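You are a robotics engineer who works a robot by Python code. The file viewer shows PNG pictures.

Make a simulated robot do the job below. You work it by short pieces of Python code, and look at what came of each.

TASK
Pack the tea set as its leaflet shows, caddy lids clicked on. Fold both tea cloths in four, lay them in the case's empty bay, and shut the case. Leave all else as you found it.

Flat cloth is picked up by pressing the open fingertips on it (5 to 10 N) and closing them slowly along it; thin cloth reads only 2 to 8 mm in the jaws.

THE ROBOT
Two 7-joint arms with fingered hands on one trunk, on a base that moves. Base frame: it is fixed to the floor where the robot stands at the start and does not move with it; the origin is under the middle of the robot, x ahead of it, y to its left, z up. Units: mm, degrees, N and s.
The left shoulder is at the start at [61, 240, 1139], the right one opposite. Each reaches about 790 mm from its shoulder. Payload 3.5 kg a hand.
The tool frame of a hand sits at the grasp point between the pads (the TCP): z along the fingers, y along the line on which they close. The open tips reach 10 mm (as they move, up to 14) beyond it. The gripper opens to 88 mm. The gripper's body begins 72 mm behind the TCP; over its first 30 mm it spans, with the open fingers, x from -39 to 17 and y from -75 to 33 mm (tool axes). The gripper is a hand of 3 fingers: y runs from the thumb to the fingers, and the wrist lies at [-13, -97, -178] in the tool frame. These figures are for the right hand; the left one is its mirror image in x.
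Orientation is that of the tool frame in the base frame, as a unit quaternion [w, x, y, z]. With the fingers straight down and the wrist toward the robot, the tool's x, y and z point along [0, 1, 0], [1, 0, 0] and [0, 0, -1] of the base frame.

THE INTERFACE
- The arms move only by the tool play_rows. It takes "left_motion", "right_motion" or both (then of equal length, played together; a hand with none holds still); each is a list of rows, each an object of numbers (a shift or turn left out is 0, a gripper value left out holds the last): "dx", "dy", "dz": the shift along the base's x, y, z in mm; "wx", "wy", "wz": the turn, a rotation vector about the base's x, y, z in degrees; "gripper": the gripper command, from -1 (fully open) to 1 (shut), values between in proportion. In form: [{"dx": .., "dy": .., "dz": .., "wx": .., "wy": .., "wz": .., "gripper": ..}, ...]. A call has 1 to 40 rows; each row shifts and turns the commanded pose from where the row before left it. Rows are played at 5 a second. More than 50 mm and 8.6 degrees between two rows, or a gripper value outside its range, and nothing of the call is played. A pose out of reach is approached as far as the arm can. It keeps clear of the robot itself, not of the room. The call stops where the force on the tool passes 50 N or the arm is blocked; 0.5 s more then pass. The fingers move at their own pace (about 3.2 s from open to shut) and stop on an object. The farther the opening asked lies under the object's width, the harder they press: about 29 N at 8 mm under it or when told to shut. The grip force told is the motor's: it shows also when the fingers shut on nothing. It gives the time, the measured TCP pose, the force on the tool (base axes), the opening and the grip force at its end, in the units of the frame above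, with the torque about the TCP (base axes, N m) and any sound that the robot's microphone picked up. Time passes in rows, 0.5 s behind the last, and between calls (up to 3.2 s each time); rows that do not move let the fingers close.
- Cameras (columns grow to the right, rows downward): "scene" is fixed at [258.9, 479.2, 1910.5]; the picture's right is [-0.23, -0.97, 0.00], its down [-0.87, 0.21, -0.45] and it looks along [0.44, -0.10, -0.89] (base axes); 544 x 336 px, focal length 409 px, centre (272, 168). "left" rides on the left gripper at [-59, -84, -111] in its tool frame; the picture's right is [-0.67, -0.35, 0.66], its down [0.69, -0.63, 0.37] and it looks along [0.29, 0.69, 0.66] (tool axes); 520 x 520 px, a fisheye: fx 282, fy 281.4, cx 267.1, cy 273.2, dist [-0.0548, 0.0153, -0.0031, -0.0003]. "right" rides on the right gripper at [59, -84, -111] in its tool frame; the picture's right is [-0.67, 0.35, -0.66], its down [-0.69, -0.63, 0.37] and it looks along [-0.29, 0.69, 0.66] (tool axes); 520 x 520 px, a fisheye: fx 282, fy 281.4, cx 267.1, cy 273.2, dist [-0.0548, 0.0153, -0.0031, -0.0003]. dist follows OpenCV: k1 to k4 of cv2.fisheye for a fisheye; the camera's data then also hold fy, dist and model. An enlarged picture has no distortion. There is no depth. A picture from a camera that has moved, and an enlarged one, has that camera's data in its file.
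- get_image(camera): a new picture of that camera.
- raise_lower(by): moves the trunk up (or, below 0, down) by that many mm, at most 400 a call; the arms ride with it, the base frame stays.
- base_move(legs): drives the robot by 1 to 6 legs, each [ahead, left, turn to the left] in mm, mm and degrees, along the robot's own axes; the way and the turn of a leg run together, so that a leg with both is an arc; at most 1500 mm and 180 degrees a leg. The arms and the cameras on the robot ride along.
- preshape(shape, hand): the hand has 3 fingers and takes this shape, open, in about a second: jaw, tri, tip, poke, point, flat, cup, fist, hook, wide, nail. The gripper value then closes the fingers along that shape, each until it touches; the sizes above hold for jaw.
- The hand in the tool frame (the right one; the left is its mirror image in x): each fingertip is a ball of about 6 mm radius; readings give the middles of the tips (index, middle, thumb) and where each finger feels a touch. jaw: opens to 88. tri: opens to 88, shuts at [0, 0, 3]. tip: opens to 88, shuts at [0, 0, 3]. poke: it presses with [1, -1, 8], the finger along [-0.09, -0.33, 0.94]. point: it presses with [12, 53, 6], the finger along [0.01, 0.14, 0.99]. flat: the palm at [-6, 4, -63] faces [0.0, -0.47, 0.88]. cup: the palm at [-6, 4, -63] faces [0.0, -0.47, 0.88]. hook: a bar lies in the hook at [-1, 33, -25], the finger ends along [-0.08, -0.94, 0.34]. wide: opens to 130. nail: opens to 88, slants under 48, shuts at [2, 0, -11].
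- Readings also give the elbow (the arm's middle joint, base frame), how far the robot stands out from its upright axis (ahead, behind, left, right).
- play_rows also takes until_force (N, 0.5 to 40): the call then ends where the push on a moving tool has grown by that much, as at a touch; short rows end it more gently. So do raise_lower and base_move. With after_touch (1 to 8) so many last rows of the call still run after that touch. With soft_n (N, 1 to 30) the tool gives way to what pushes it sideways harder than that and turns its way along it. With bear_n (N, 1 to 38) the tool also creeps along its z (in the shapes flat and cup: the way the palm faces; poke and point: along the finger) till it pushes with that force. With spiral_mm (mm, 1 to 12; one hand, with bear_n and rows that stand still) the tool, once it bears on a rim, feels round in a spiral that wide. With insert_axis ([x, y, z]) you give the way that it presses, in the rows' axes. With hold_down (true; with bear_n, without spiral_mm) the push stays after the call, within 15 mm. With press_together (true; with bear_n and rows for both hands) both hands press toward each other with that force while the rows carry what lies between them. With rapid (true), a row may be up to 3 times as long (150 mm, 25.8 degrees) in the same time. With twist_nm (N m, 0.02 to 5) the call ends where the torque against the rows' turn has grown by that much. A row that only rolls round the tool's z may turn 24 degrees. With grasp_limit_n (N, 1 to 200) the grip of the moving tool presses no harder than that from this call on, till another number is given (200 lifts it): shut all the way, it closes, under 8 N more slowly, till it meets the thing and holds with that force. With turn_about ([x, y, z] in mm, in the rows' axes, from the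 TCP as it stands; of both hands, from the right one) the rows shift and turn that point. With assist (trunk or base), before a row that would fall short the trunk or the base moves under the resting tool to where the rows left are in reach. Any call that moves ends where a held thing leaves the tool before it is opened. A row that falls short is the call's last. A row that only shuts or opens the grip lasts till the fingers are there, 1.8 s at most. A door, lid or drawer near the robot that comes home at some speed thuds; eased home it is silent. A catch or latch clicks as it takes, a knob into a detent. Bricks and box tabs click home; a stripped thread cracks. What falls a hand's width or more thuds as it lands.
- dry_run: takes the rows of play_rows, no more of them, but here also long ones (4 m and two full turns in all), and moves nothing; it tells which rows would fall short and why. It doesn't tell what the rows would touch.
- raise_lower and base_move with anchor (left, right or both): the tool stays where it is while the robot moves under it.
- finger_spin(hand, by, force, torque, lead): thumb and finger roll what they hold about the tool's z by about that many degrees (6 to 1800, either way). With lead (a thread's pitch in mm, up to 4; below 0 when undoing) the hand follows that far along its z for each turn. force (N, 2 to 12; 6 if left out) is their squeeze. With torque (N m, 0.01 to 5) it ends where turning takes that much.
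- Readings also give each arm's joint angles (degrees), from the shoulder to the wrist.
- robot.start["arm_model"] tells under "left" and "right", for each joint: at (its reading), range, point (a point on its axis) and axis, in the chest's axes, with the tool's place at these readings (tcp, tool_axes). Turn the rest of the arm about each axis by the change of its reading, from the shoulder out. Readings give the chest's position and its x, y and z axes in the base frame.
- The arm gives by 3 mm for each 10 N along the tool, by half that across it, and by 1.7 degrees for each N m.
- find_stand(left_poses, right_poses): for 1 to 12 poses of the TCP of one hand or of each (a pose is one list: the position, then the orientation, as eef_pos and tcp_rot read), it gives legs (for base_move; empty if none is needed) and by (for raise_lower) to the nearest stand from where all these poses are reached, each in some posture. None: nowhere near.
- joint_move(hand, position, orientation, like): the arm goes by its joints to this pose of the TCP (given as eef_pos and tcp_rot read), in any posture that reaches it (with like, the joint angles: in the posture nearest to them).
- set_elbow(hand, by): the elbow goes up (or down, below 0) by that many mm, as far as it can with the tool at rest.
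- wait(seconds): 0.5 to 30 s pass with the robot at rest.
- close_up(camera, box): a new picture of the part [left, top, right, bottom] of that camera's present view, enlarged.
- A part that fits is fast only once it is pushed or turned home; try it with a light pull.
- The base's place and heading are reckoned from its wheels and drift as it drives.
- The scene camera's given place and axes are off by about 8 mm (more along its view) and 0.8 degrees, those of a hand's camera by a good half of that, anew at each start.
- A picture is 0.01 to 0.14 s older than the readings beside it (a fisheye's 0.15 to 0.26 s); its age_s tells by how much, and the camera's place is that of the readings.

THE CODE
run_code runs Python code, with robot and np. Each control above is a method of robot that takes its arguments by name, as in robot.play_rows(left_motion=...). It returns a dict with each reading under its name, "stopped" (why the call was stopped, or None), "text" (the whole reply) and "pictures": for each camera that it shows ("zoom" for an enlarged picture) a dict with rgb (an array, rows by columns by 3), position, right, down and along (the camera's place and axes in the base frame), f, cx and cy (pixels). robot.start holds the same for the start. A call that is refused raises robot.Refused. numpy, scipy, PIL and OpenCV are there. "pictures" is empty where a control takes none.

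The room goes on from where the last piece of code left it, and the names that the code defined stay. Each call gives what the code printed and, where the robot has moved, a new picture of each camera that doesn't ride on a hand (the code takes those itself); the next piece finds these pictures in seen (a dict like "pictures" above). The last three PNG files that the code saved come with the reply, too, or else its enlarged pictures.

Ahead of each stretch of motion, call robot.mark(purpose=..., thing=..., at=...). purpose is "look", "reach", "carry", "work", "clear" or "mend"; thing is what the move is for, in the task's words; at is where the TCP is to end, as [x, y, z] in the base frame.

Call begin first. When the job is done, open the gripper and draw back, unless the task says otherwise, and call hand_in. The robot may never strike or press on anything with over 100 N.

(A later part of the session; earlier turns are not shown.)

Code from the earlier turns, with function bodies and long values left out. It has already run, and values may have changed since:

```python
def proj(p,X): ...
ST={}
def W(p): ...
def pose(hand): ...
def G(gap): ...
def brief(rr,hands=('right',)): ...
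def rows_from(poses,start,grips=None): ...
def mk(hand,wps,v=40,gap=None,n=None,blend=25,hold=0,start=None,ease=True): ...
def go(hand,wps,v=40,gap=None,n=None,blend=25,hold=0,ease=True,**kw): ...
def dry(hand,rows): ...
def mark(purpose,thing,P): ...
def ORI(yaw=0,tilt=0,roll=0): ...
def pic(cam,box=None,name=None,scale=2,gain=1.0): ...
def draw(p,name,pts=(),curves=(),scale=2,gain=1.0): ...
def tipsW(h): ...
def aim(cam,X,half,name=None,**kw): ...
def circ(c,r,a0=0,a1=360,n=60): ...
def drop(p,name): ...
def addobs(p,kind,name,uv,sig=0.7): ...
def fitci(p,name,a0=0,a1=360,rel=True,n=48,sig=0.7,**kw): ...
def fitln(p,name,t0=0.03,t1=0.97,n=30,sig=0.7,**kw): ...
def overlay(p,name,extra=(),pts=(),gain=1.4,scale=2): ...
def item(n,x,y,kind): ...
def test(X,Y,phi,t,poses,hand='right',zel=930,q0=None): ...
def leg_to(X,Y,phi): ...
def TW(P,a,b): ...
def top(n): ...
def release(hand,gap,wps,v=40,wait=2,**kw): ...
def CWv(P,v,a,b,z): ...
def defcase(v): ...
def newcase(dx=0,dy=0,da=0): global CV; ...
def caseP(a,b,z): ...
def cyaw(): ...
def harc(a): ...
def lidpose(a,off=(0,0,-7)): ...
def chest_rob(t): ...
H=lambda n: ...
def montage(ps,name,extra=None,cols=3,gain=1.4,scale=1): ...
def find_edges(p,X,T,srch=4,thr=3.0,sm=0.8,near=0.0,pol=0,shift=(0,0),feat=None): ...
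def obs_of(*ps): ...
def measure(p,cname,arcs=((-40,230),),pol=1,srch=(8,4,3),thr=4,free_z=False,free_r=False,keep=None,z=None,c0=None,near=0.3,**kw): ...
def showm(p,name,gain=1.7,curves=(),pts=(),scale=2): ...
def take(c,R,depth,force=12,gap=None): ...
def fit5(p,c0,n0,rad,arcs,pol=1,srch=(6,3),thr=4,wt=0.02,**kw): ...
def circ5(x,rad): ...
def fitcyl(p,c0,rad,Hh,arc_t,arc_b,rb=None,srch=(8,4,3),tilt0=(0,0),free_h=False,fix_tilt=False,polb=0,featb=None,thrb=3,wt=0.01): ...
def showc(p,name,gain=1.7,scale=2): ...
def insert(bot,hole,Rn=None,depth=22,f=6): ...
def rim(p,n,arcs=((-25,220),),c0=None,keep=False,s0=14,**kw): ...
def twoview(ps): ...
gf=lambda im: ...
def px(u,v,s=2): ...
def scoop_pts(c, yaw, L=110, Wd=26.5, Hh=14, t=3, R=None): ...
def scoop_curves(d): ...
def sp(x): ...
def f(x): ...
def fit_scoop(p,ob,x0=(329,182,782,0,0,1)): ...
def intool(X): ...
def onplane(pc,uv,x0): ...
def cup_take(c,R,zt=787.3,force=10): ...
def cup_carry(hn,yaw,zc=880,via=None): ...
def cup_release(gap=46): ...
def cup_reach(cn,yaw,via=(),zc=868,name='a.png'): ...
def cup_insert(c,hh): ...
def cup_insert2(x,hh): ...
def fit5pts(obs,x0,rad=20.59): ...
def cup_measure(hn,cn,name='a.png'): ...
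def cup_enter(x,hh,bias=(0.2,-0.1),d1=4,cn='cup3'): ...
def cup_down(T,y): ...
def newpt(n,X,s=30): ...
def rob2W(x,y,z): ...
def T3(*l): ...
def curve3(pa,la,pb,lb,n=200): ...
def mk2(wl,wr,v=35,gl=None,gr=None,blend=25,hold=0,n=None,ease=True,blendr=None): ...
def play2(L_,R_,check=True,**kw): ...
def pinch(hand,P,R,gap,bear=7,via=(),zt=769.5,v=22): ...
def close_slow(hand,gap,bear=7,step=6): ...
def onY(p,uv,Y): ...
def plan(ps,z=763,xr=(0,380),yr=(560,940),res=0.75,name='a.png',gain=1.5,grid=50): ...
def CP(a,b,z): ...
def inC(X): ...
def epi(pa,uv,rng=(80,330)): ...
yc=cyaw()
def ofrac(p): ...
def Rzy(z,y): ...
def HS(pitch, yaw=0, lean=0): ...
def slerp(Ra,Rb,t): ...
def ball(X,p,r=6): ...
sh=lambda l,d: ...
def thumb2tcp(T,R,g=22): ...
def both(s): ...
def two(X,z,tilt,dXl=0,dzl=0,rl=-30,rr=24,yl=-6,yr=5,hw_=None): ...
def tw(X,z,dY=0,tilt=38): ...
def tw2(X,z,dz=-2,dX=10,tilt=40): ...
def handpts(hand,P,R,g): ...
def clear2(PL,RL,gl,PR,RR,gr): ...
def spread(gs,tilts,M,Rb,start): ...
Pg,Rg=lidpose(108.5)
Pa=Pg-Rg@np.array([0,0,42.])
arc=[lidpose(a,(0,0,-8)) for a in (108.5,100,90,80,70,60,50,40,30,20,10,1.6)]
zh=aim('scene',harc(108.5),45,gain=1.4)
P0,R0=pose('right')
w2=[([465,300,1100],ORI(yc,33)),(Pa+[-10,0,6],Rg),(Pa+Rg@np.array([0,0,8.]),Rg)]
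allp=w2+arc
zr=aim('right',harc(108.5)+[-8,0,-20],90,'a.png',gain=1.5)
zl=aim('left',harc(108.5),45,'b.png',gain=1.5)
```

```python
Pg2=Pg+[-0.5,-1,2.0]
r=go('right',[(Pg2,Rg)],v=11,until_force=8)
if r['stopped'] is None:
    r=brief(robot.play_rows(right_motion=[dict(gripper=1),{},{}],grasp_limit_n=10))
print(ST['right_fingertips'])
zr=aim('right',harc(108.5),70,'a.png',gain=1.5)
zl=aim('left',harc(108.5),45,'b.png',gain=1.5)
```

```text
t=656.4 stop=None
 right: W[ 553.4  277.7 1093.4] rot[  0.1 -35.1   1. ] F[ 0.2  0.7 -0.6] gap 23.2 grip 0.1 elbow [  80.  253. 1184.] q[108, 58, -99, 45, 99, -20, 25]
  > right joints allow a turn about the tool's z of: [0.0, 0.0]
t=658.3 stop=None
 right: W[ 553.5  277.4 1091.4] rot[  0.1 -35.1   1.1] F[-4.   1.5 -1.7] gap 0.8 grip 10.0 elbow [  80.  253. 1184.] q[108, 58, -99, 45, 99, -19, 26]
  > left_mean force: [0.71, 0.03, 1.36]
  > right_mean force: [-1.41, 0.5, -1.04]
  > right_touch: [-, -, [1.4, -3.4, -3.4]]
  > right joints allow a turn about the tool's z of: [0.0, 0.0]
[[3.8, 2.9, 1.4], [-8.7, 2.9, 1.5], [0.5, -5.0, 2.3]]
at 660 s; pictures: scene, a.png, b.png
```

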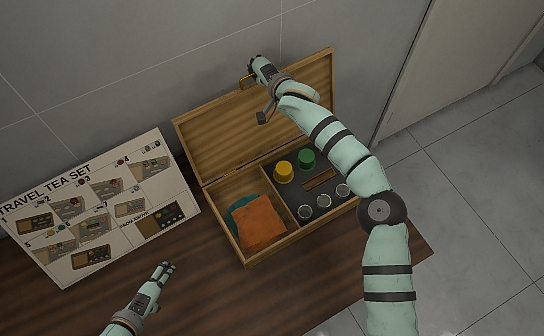

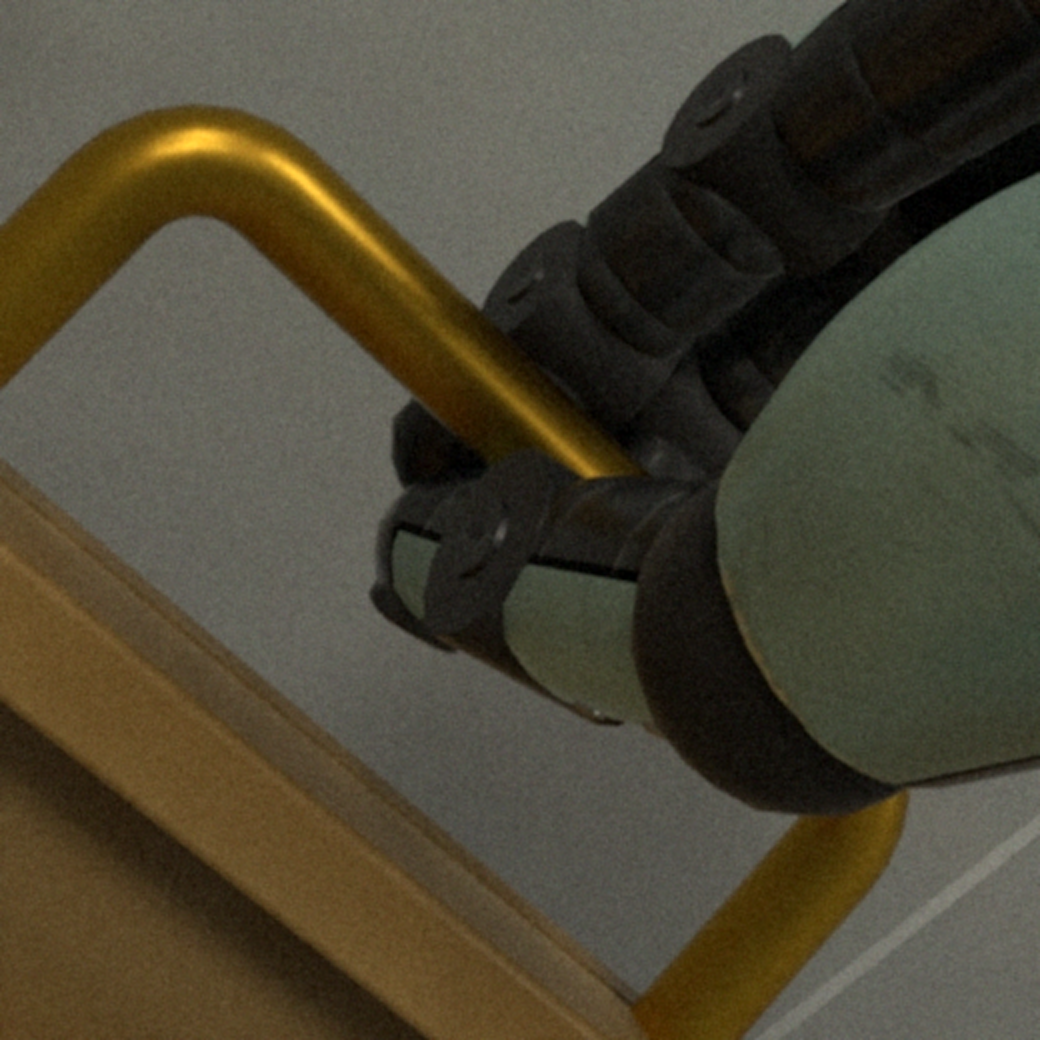

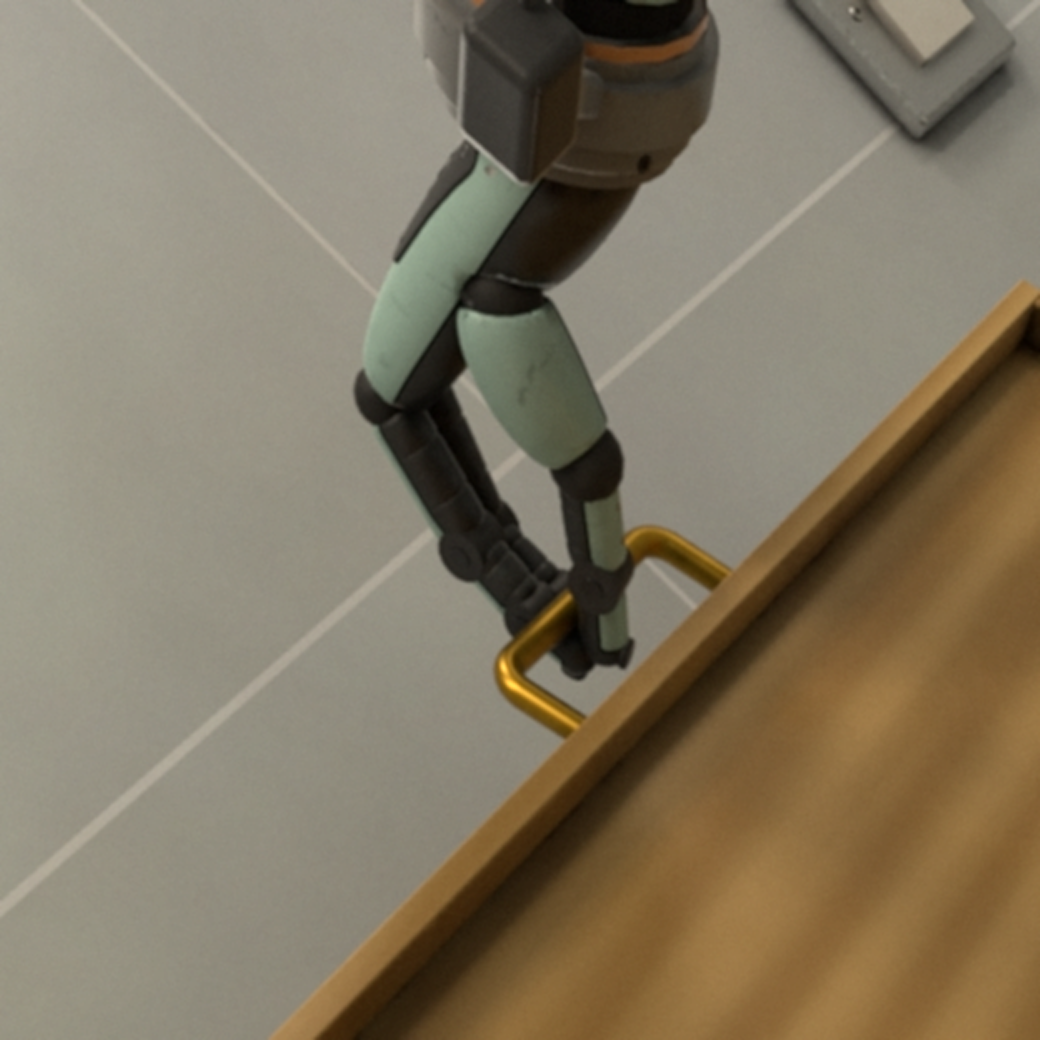

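```python
steps=np.array([1.0,2.2,3.4]+[4.4]*19+[3.8,3.2,2.6,2.1,1.7,1.3,1.0,0.7,0.4]); steps*= (108.5-1.6)/steps.sum()
angs=108.5-np.cumsum(steps)
st=pose('right'); d0=st[0]-lidpose(108.5,(0,0,-9))[0]; print(d0,len(angs))
ps=[]
for a in angs:
    P,R=lidpose(a,(0,0,-9)); w=np.clip((a-60)/48.5,0,1)
    ps.append((P+d0*np.array([w,1,w]),R))
rows=rows_from(ps,st,[None]*len(ps))+[{},{}]
d=robot.dry_run(right_motion=rows); print(d['text'])
if 'every row is in reach' in d['text']:
    mark('work','case lid (shut it)',ps[-1][0])
    r=brief(robot.play_rows(right_motion=rows))
    zr=aim('right',harc(1.6),110,'a.png',gain=1.6)
    zl=aim('left',[300,450,830],75,'b.png',gain=1.5)
```

```text
[-1.39305613 -1.04420298  2.56939806] 31
every row is in reach
right fingertips at the last pose, as now bent (base frame): [[570.0, 240.0, 835.0], [572.0, 227.0, 835.0], [565.0, 234.0, 830.0]]
t=668.4 stop=None
 right: W[185.7 271.  836.1] rot[ -0.3 -38.1   1.6] F[-1.  -1.3 -1.7] gap 0.0 grip 10.1 elbow [-103.  104. 1142.] q[71, 98, -113, 132, -27, -72, 156]
  > left_mean force: [1.15, 1.16, 0.03]
  > right_mean force: [-0.61, -1.4, -1.84]
  > right joints allow a turn about the tool's z of: [30.0, -60.0]
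at 670 s; pictures: scene, a.png, b.png
```

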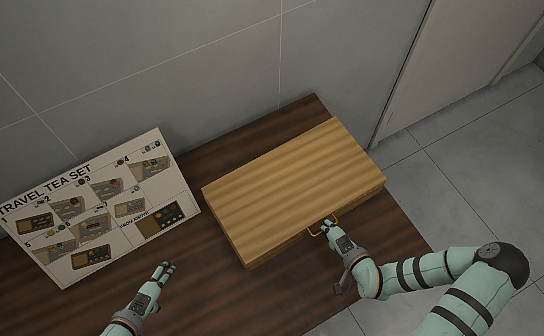

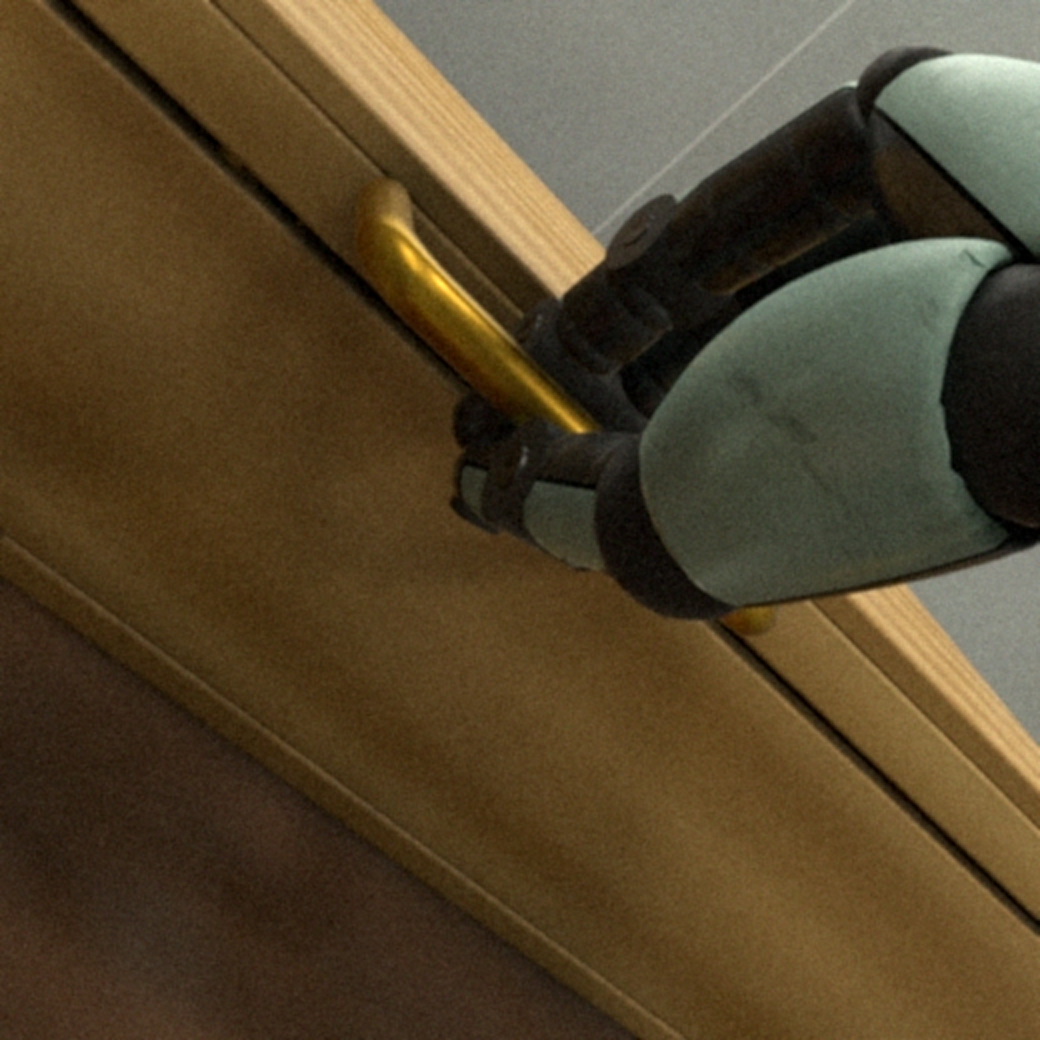

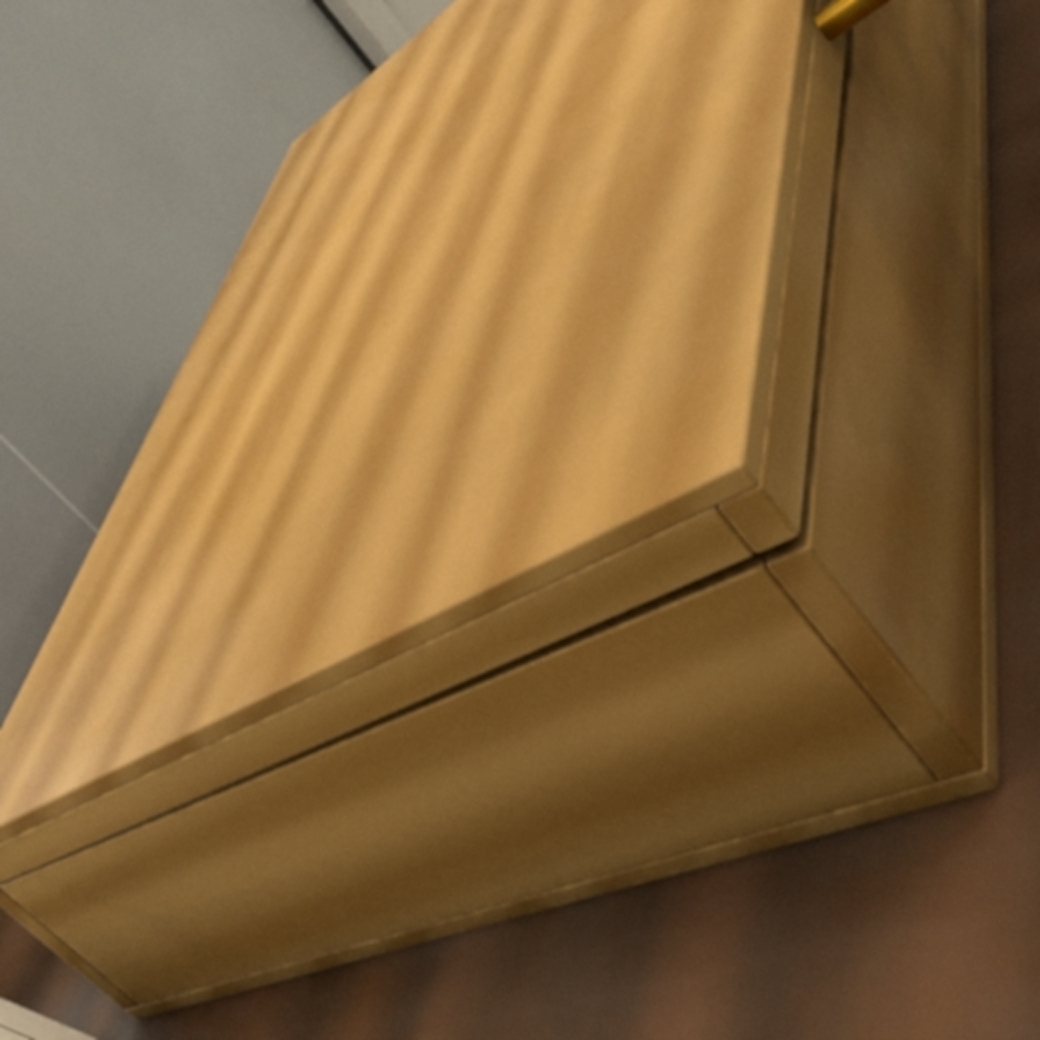

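```python
P0,R0=pose('right')
mark('work','case lid (shut it)',P0+[0,0,-5])
r=brief(robot.play_rows(right_motion=[dict(dz=-1.8),dict(dz=-1.7),dict(dz=-1.5),{},{}],until_force=8))
zr=aim('right',harc(1.6),110,'a.png',gain=1.6)
zl=aim('left',[300,450,830],75,'b.png',gain=1.5)
```

```text
t=671.1 stop=None
 right: W[185.4 270.9 832.1] rot[ -0.3 -38.1   1.6] F[ 0.8 -1.  -0.1] gap 0.0 grip 9.5 elbow [-100.  104. 1139.] q[70, 97, -113, 132, -27, -72, 157]
  > left_mean force: [1.12, 1.21, 0.03]
  > right_mean force: [0.22, -1.13, -0.6]
  > right_touch: [[5.0, 7.2, -10.5], -, -]
  > right joints allow a turn about the tool's z of: [30.0, -70.0]
at 673 s; pictures: scene, a.png, b.png
```

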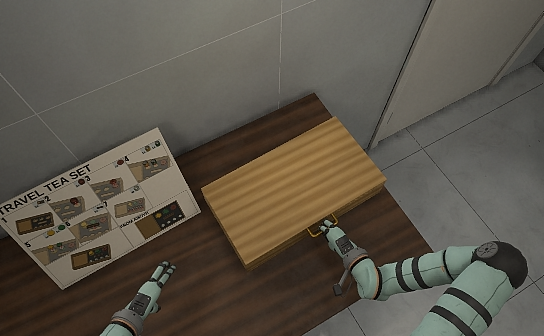

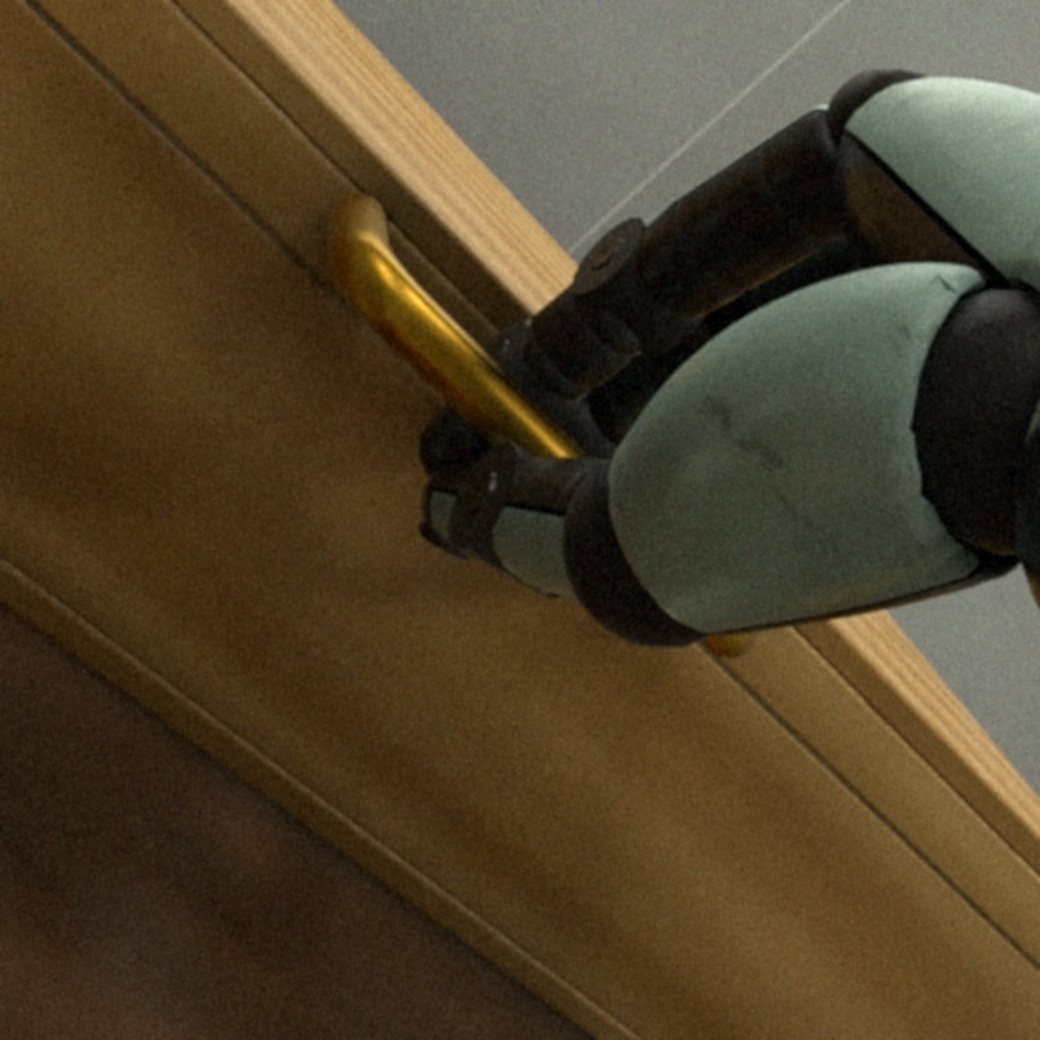

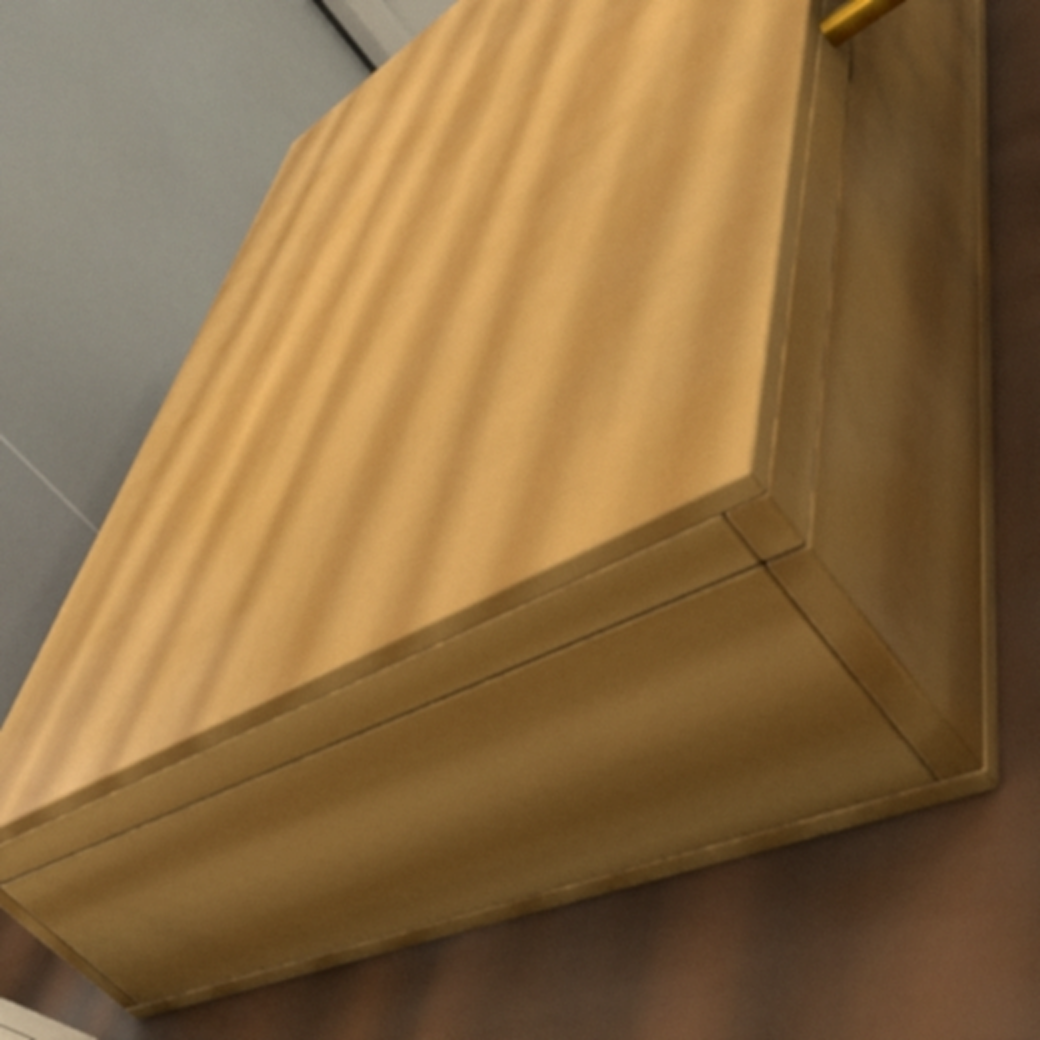

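```python
P0,R0=pose('right')
wps=[(P0-R0@np.array([0,0,32.]),R0),([160,235,905],ORI(3,28,3)),([160,170,955],ORI(3,18,5))]
mv=mk('right',wps,v=20,blend=14)
mv[4]['gripper']=-1
rows=[dict(gripper=G(19)),{},{}]+mv
d=robot.dry_run(right_motion=rows); print(d['text'],[round(x.get('dz',0),1) for x in rows])
if 'every row is in reach' in d['text']:
    mark('clear','case',wps[-1][0])
    r=brief(robot.play_rows(right_motion=rows),('left','right'))
    zr=pic('right',name='a.png',gain=1.4)
    zl=aim('left',[300,450,830],75,'b.png',gain=1.5)
    zs=pic('scene',name='c.png',gain=1.3)
```

```text
every row is in reach
right fingertips at the last pose, as now bent (base frame): [[568.0, 136.0, 951.0], [571.0, 123.0, 951.0], [564.0, 129.0, 951.0]] [0, 0, 0, 7.9, 15.9, 15.9, 16.0, 15.4, 13.1, 12.3, 12.3, 9.8, 4.3]
t=679.7 stop=None
 left: W[222.6 688.4 935. ] rot[  0.  -24.1 -48.2] F[ 1.6  0.9 -0.3] gap 80.8 grip 0.0 elbow [  18. 1084. 1028.] q[61, 62, -50, 128, 58, -52, 52]
 right: W[162.1 169.4 951.9] rot[  5.1 -18.2   2.6] F[-1.1  0.8 -1.2] gap 81.4 grip 0.0 elbow [-228.  132. 1246.] q[60, 130, -78, 125, -11, 0, 124]
  > right joints allow a turn about the tool's z of: [130.0, -350.0]
at 681 s; pictures: scene, a.png, b.png, c.png
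```

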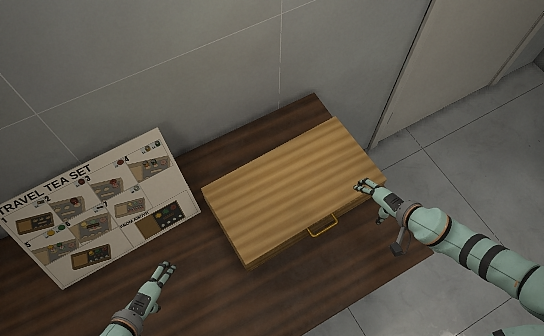

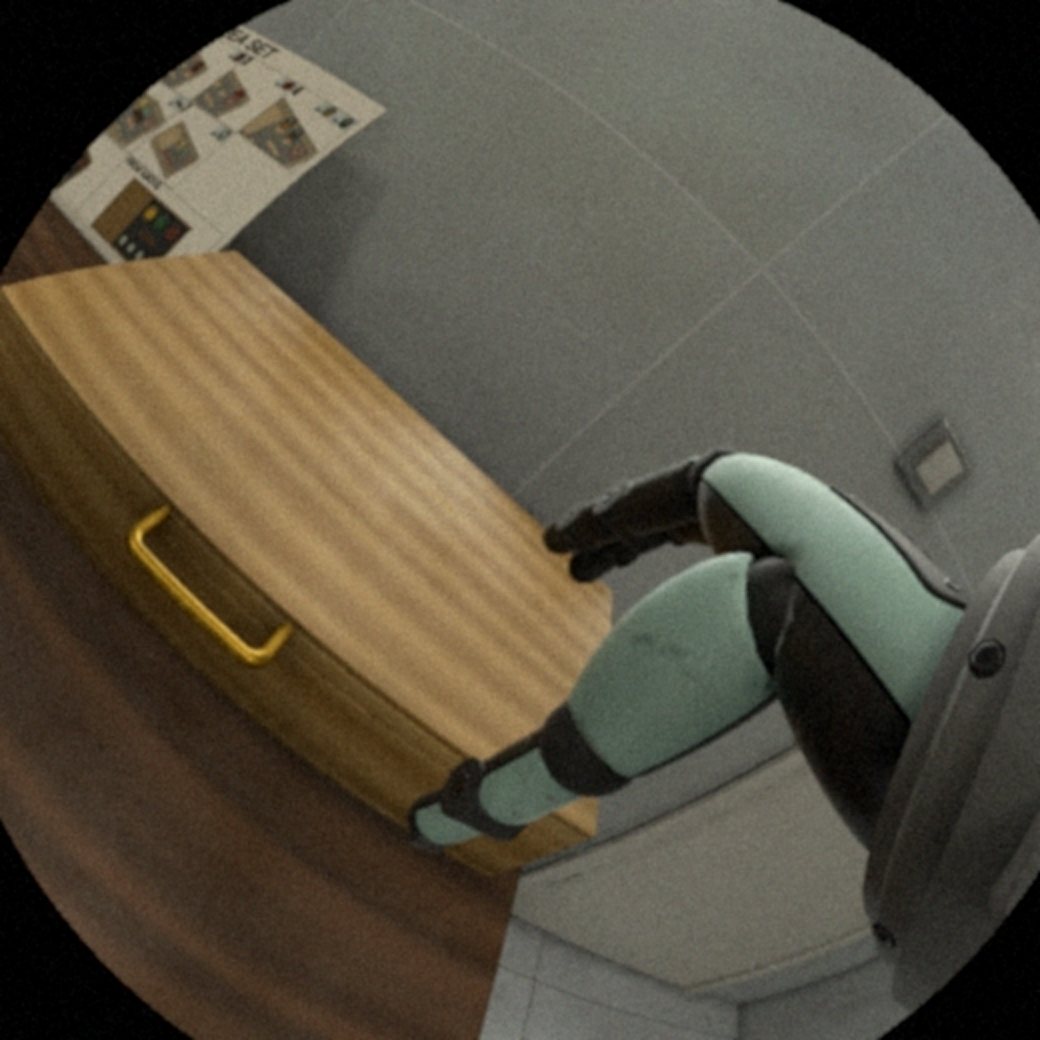

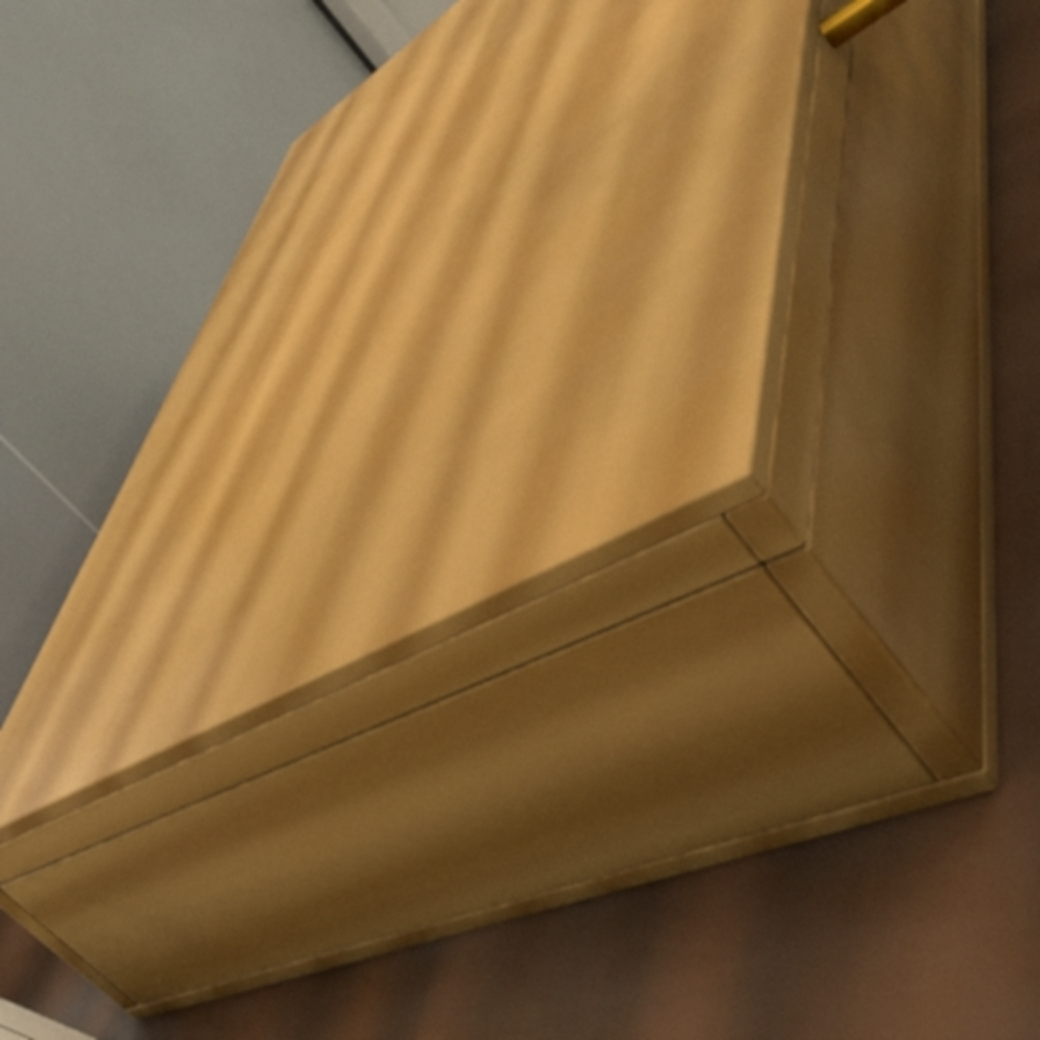

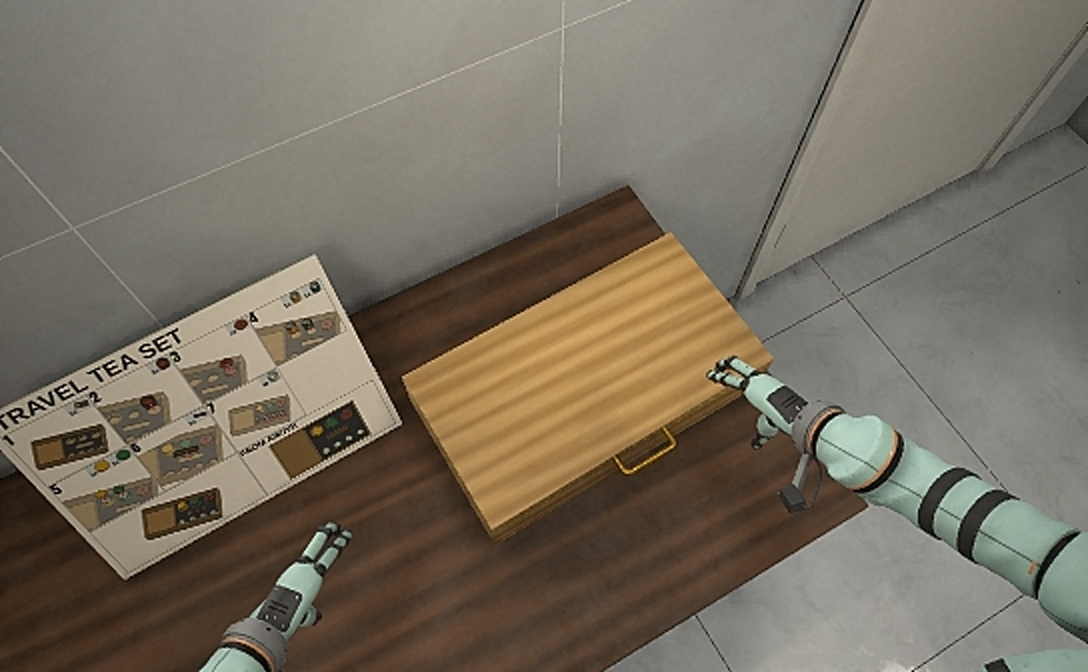

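Request:
hand_in()

```text
Handed in.
```

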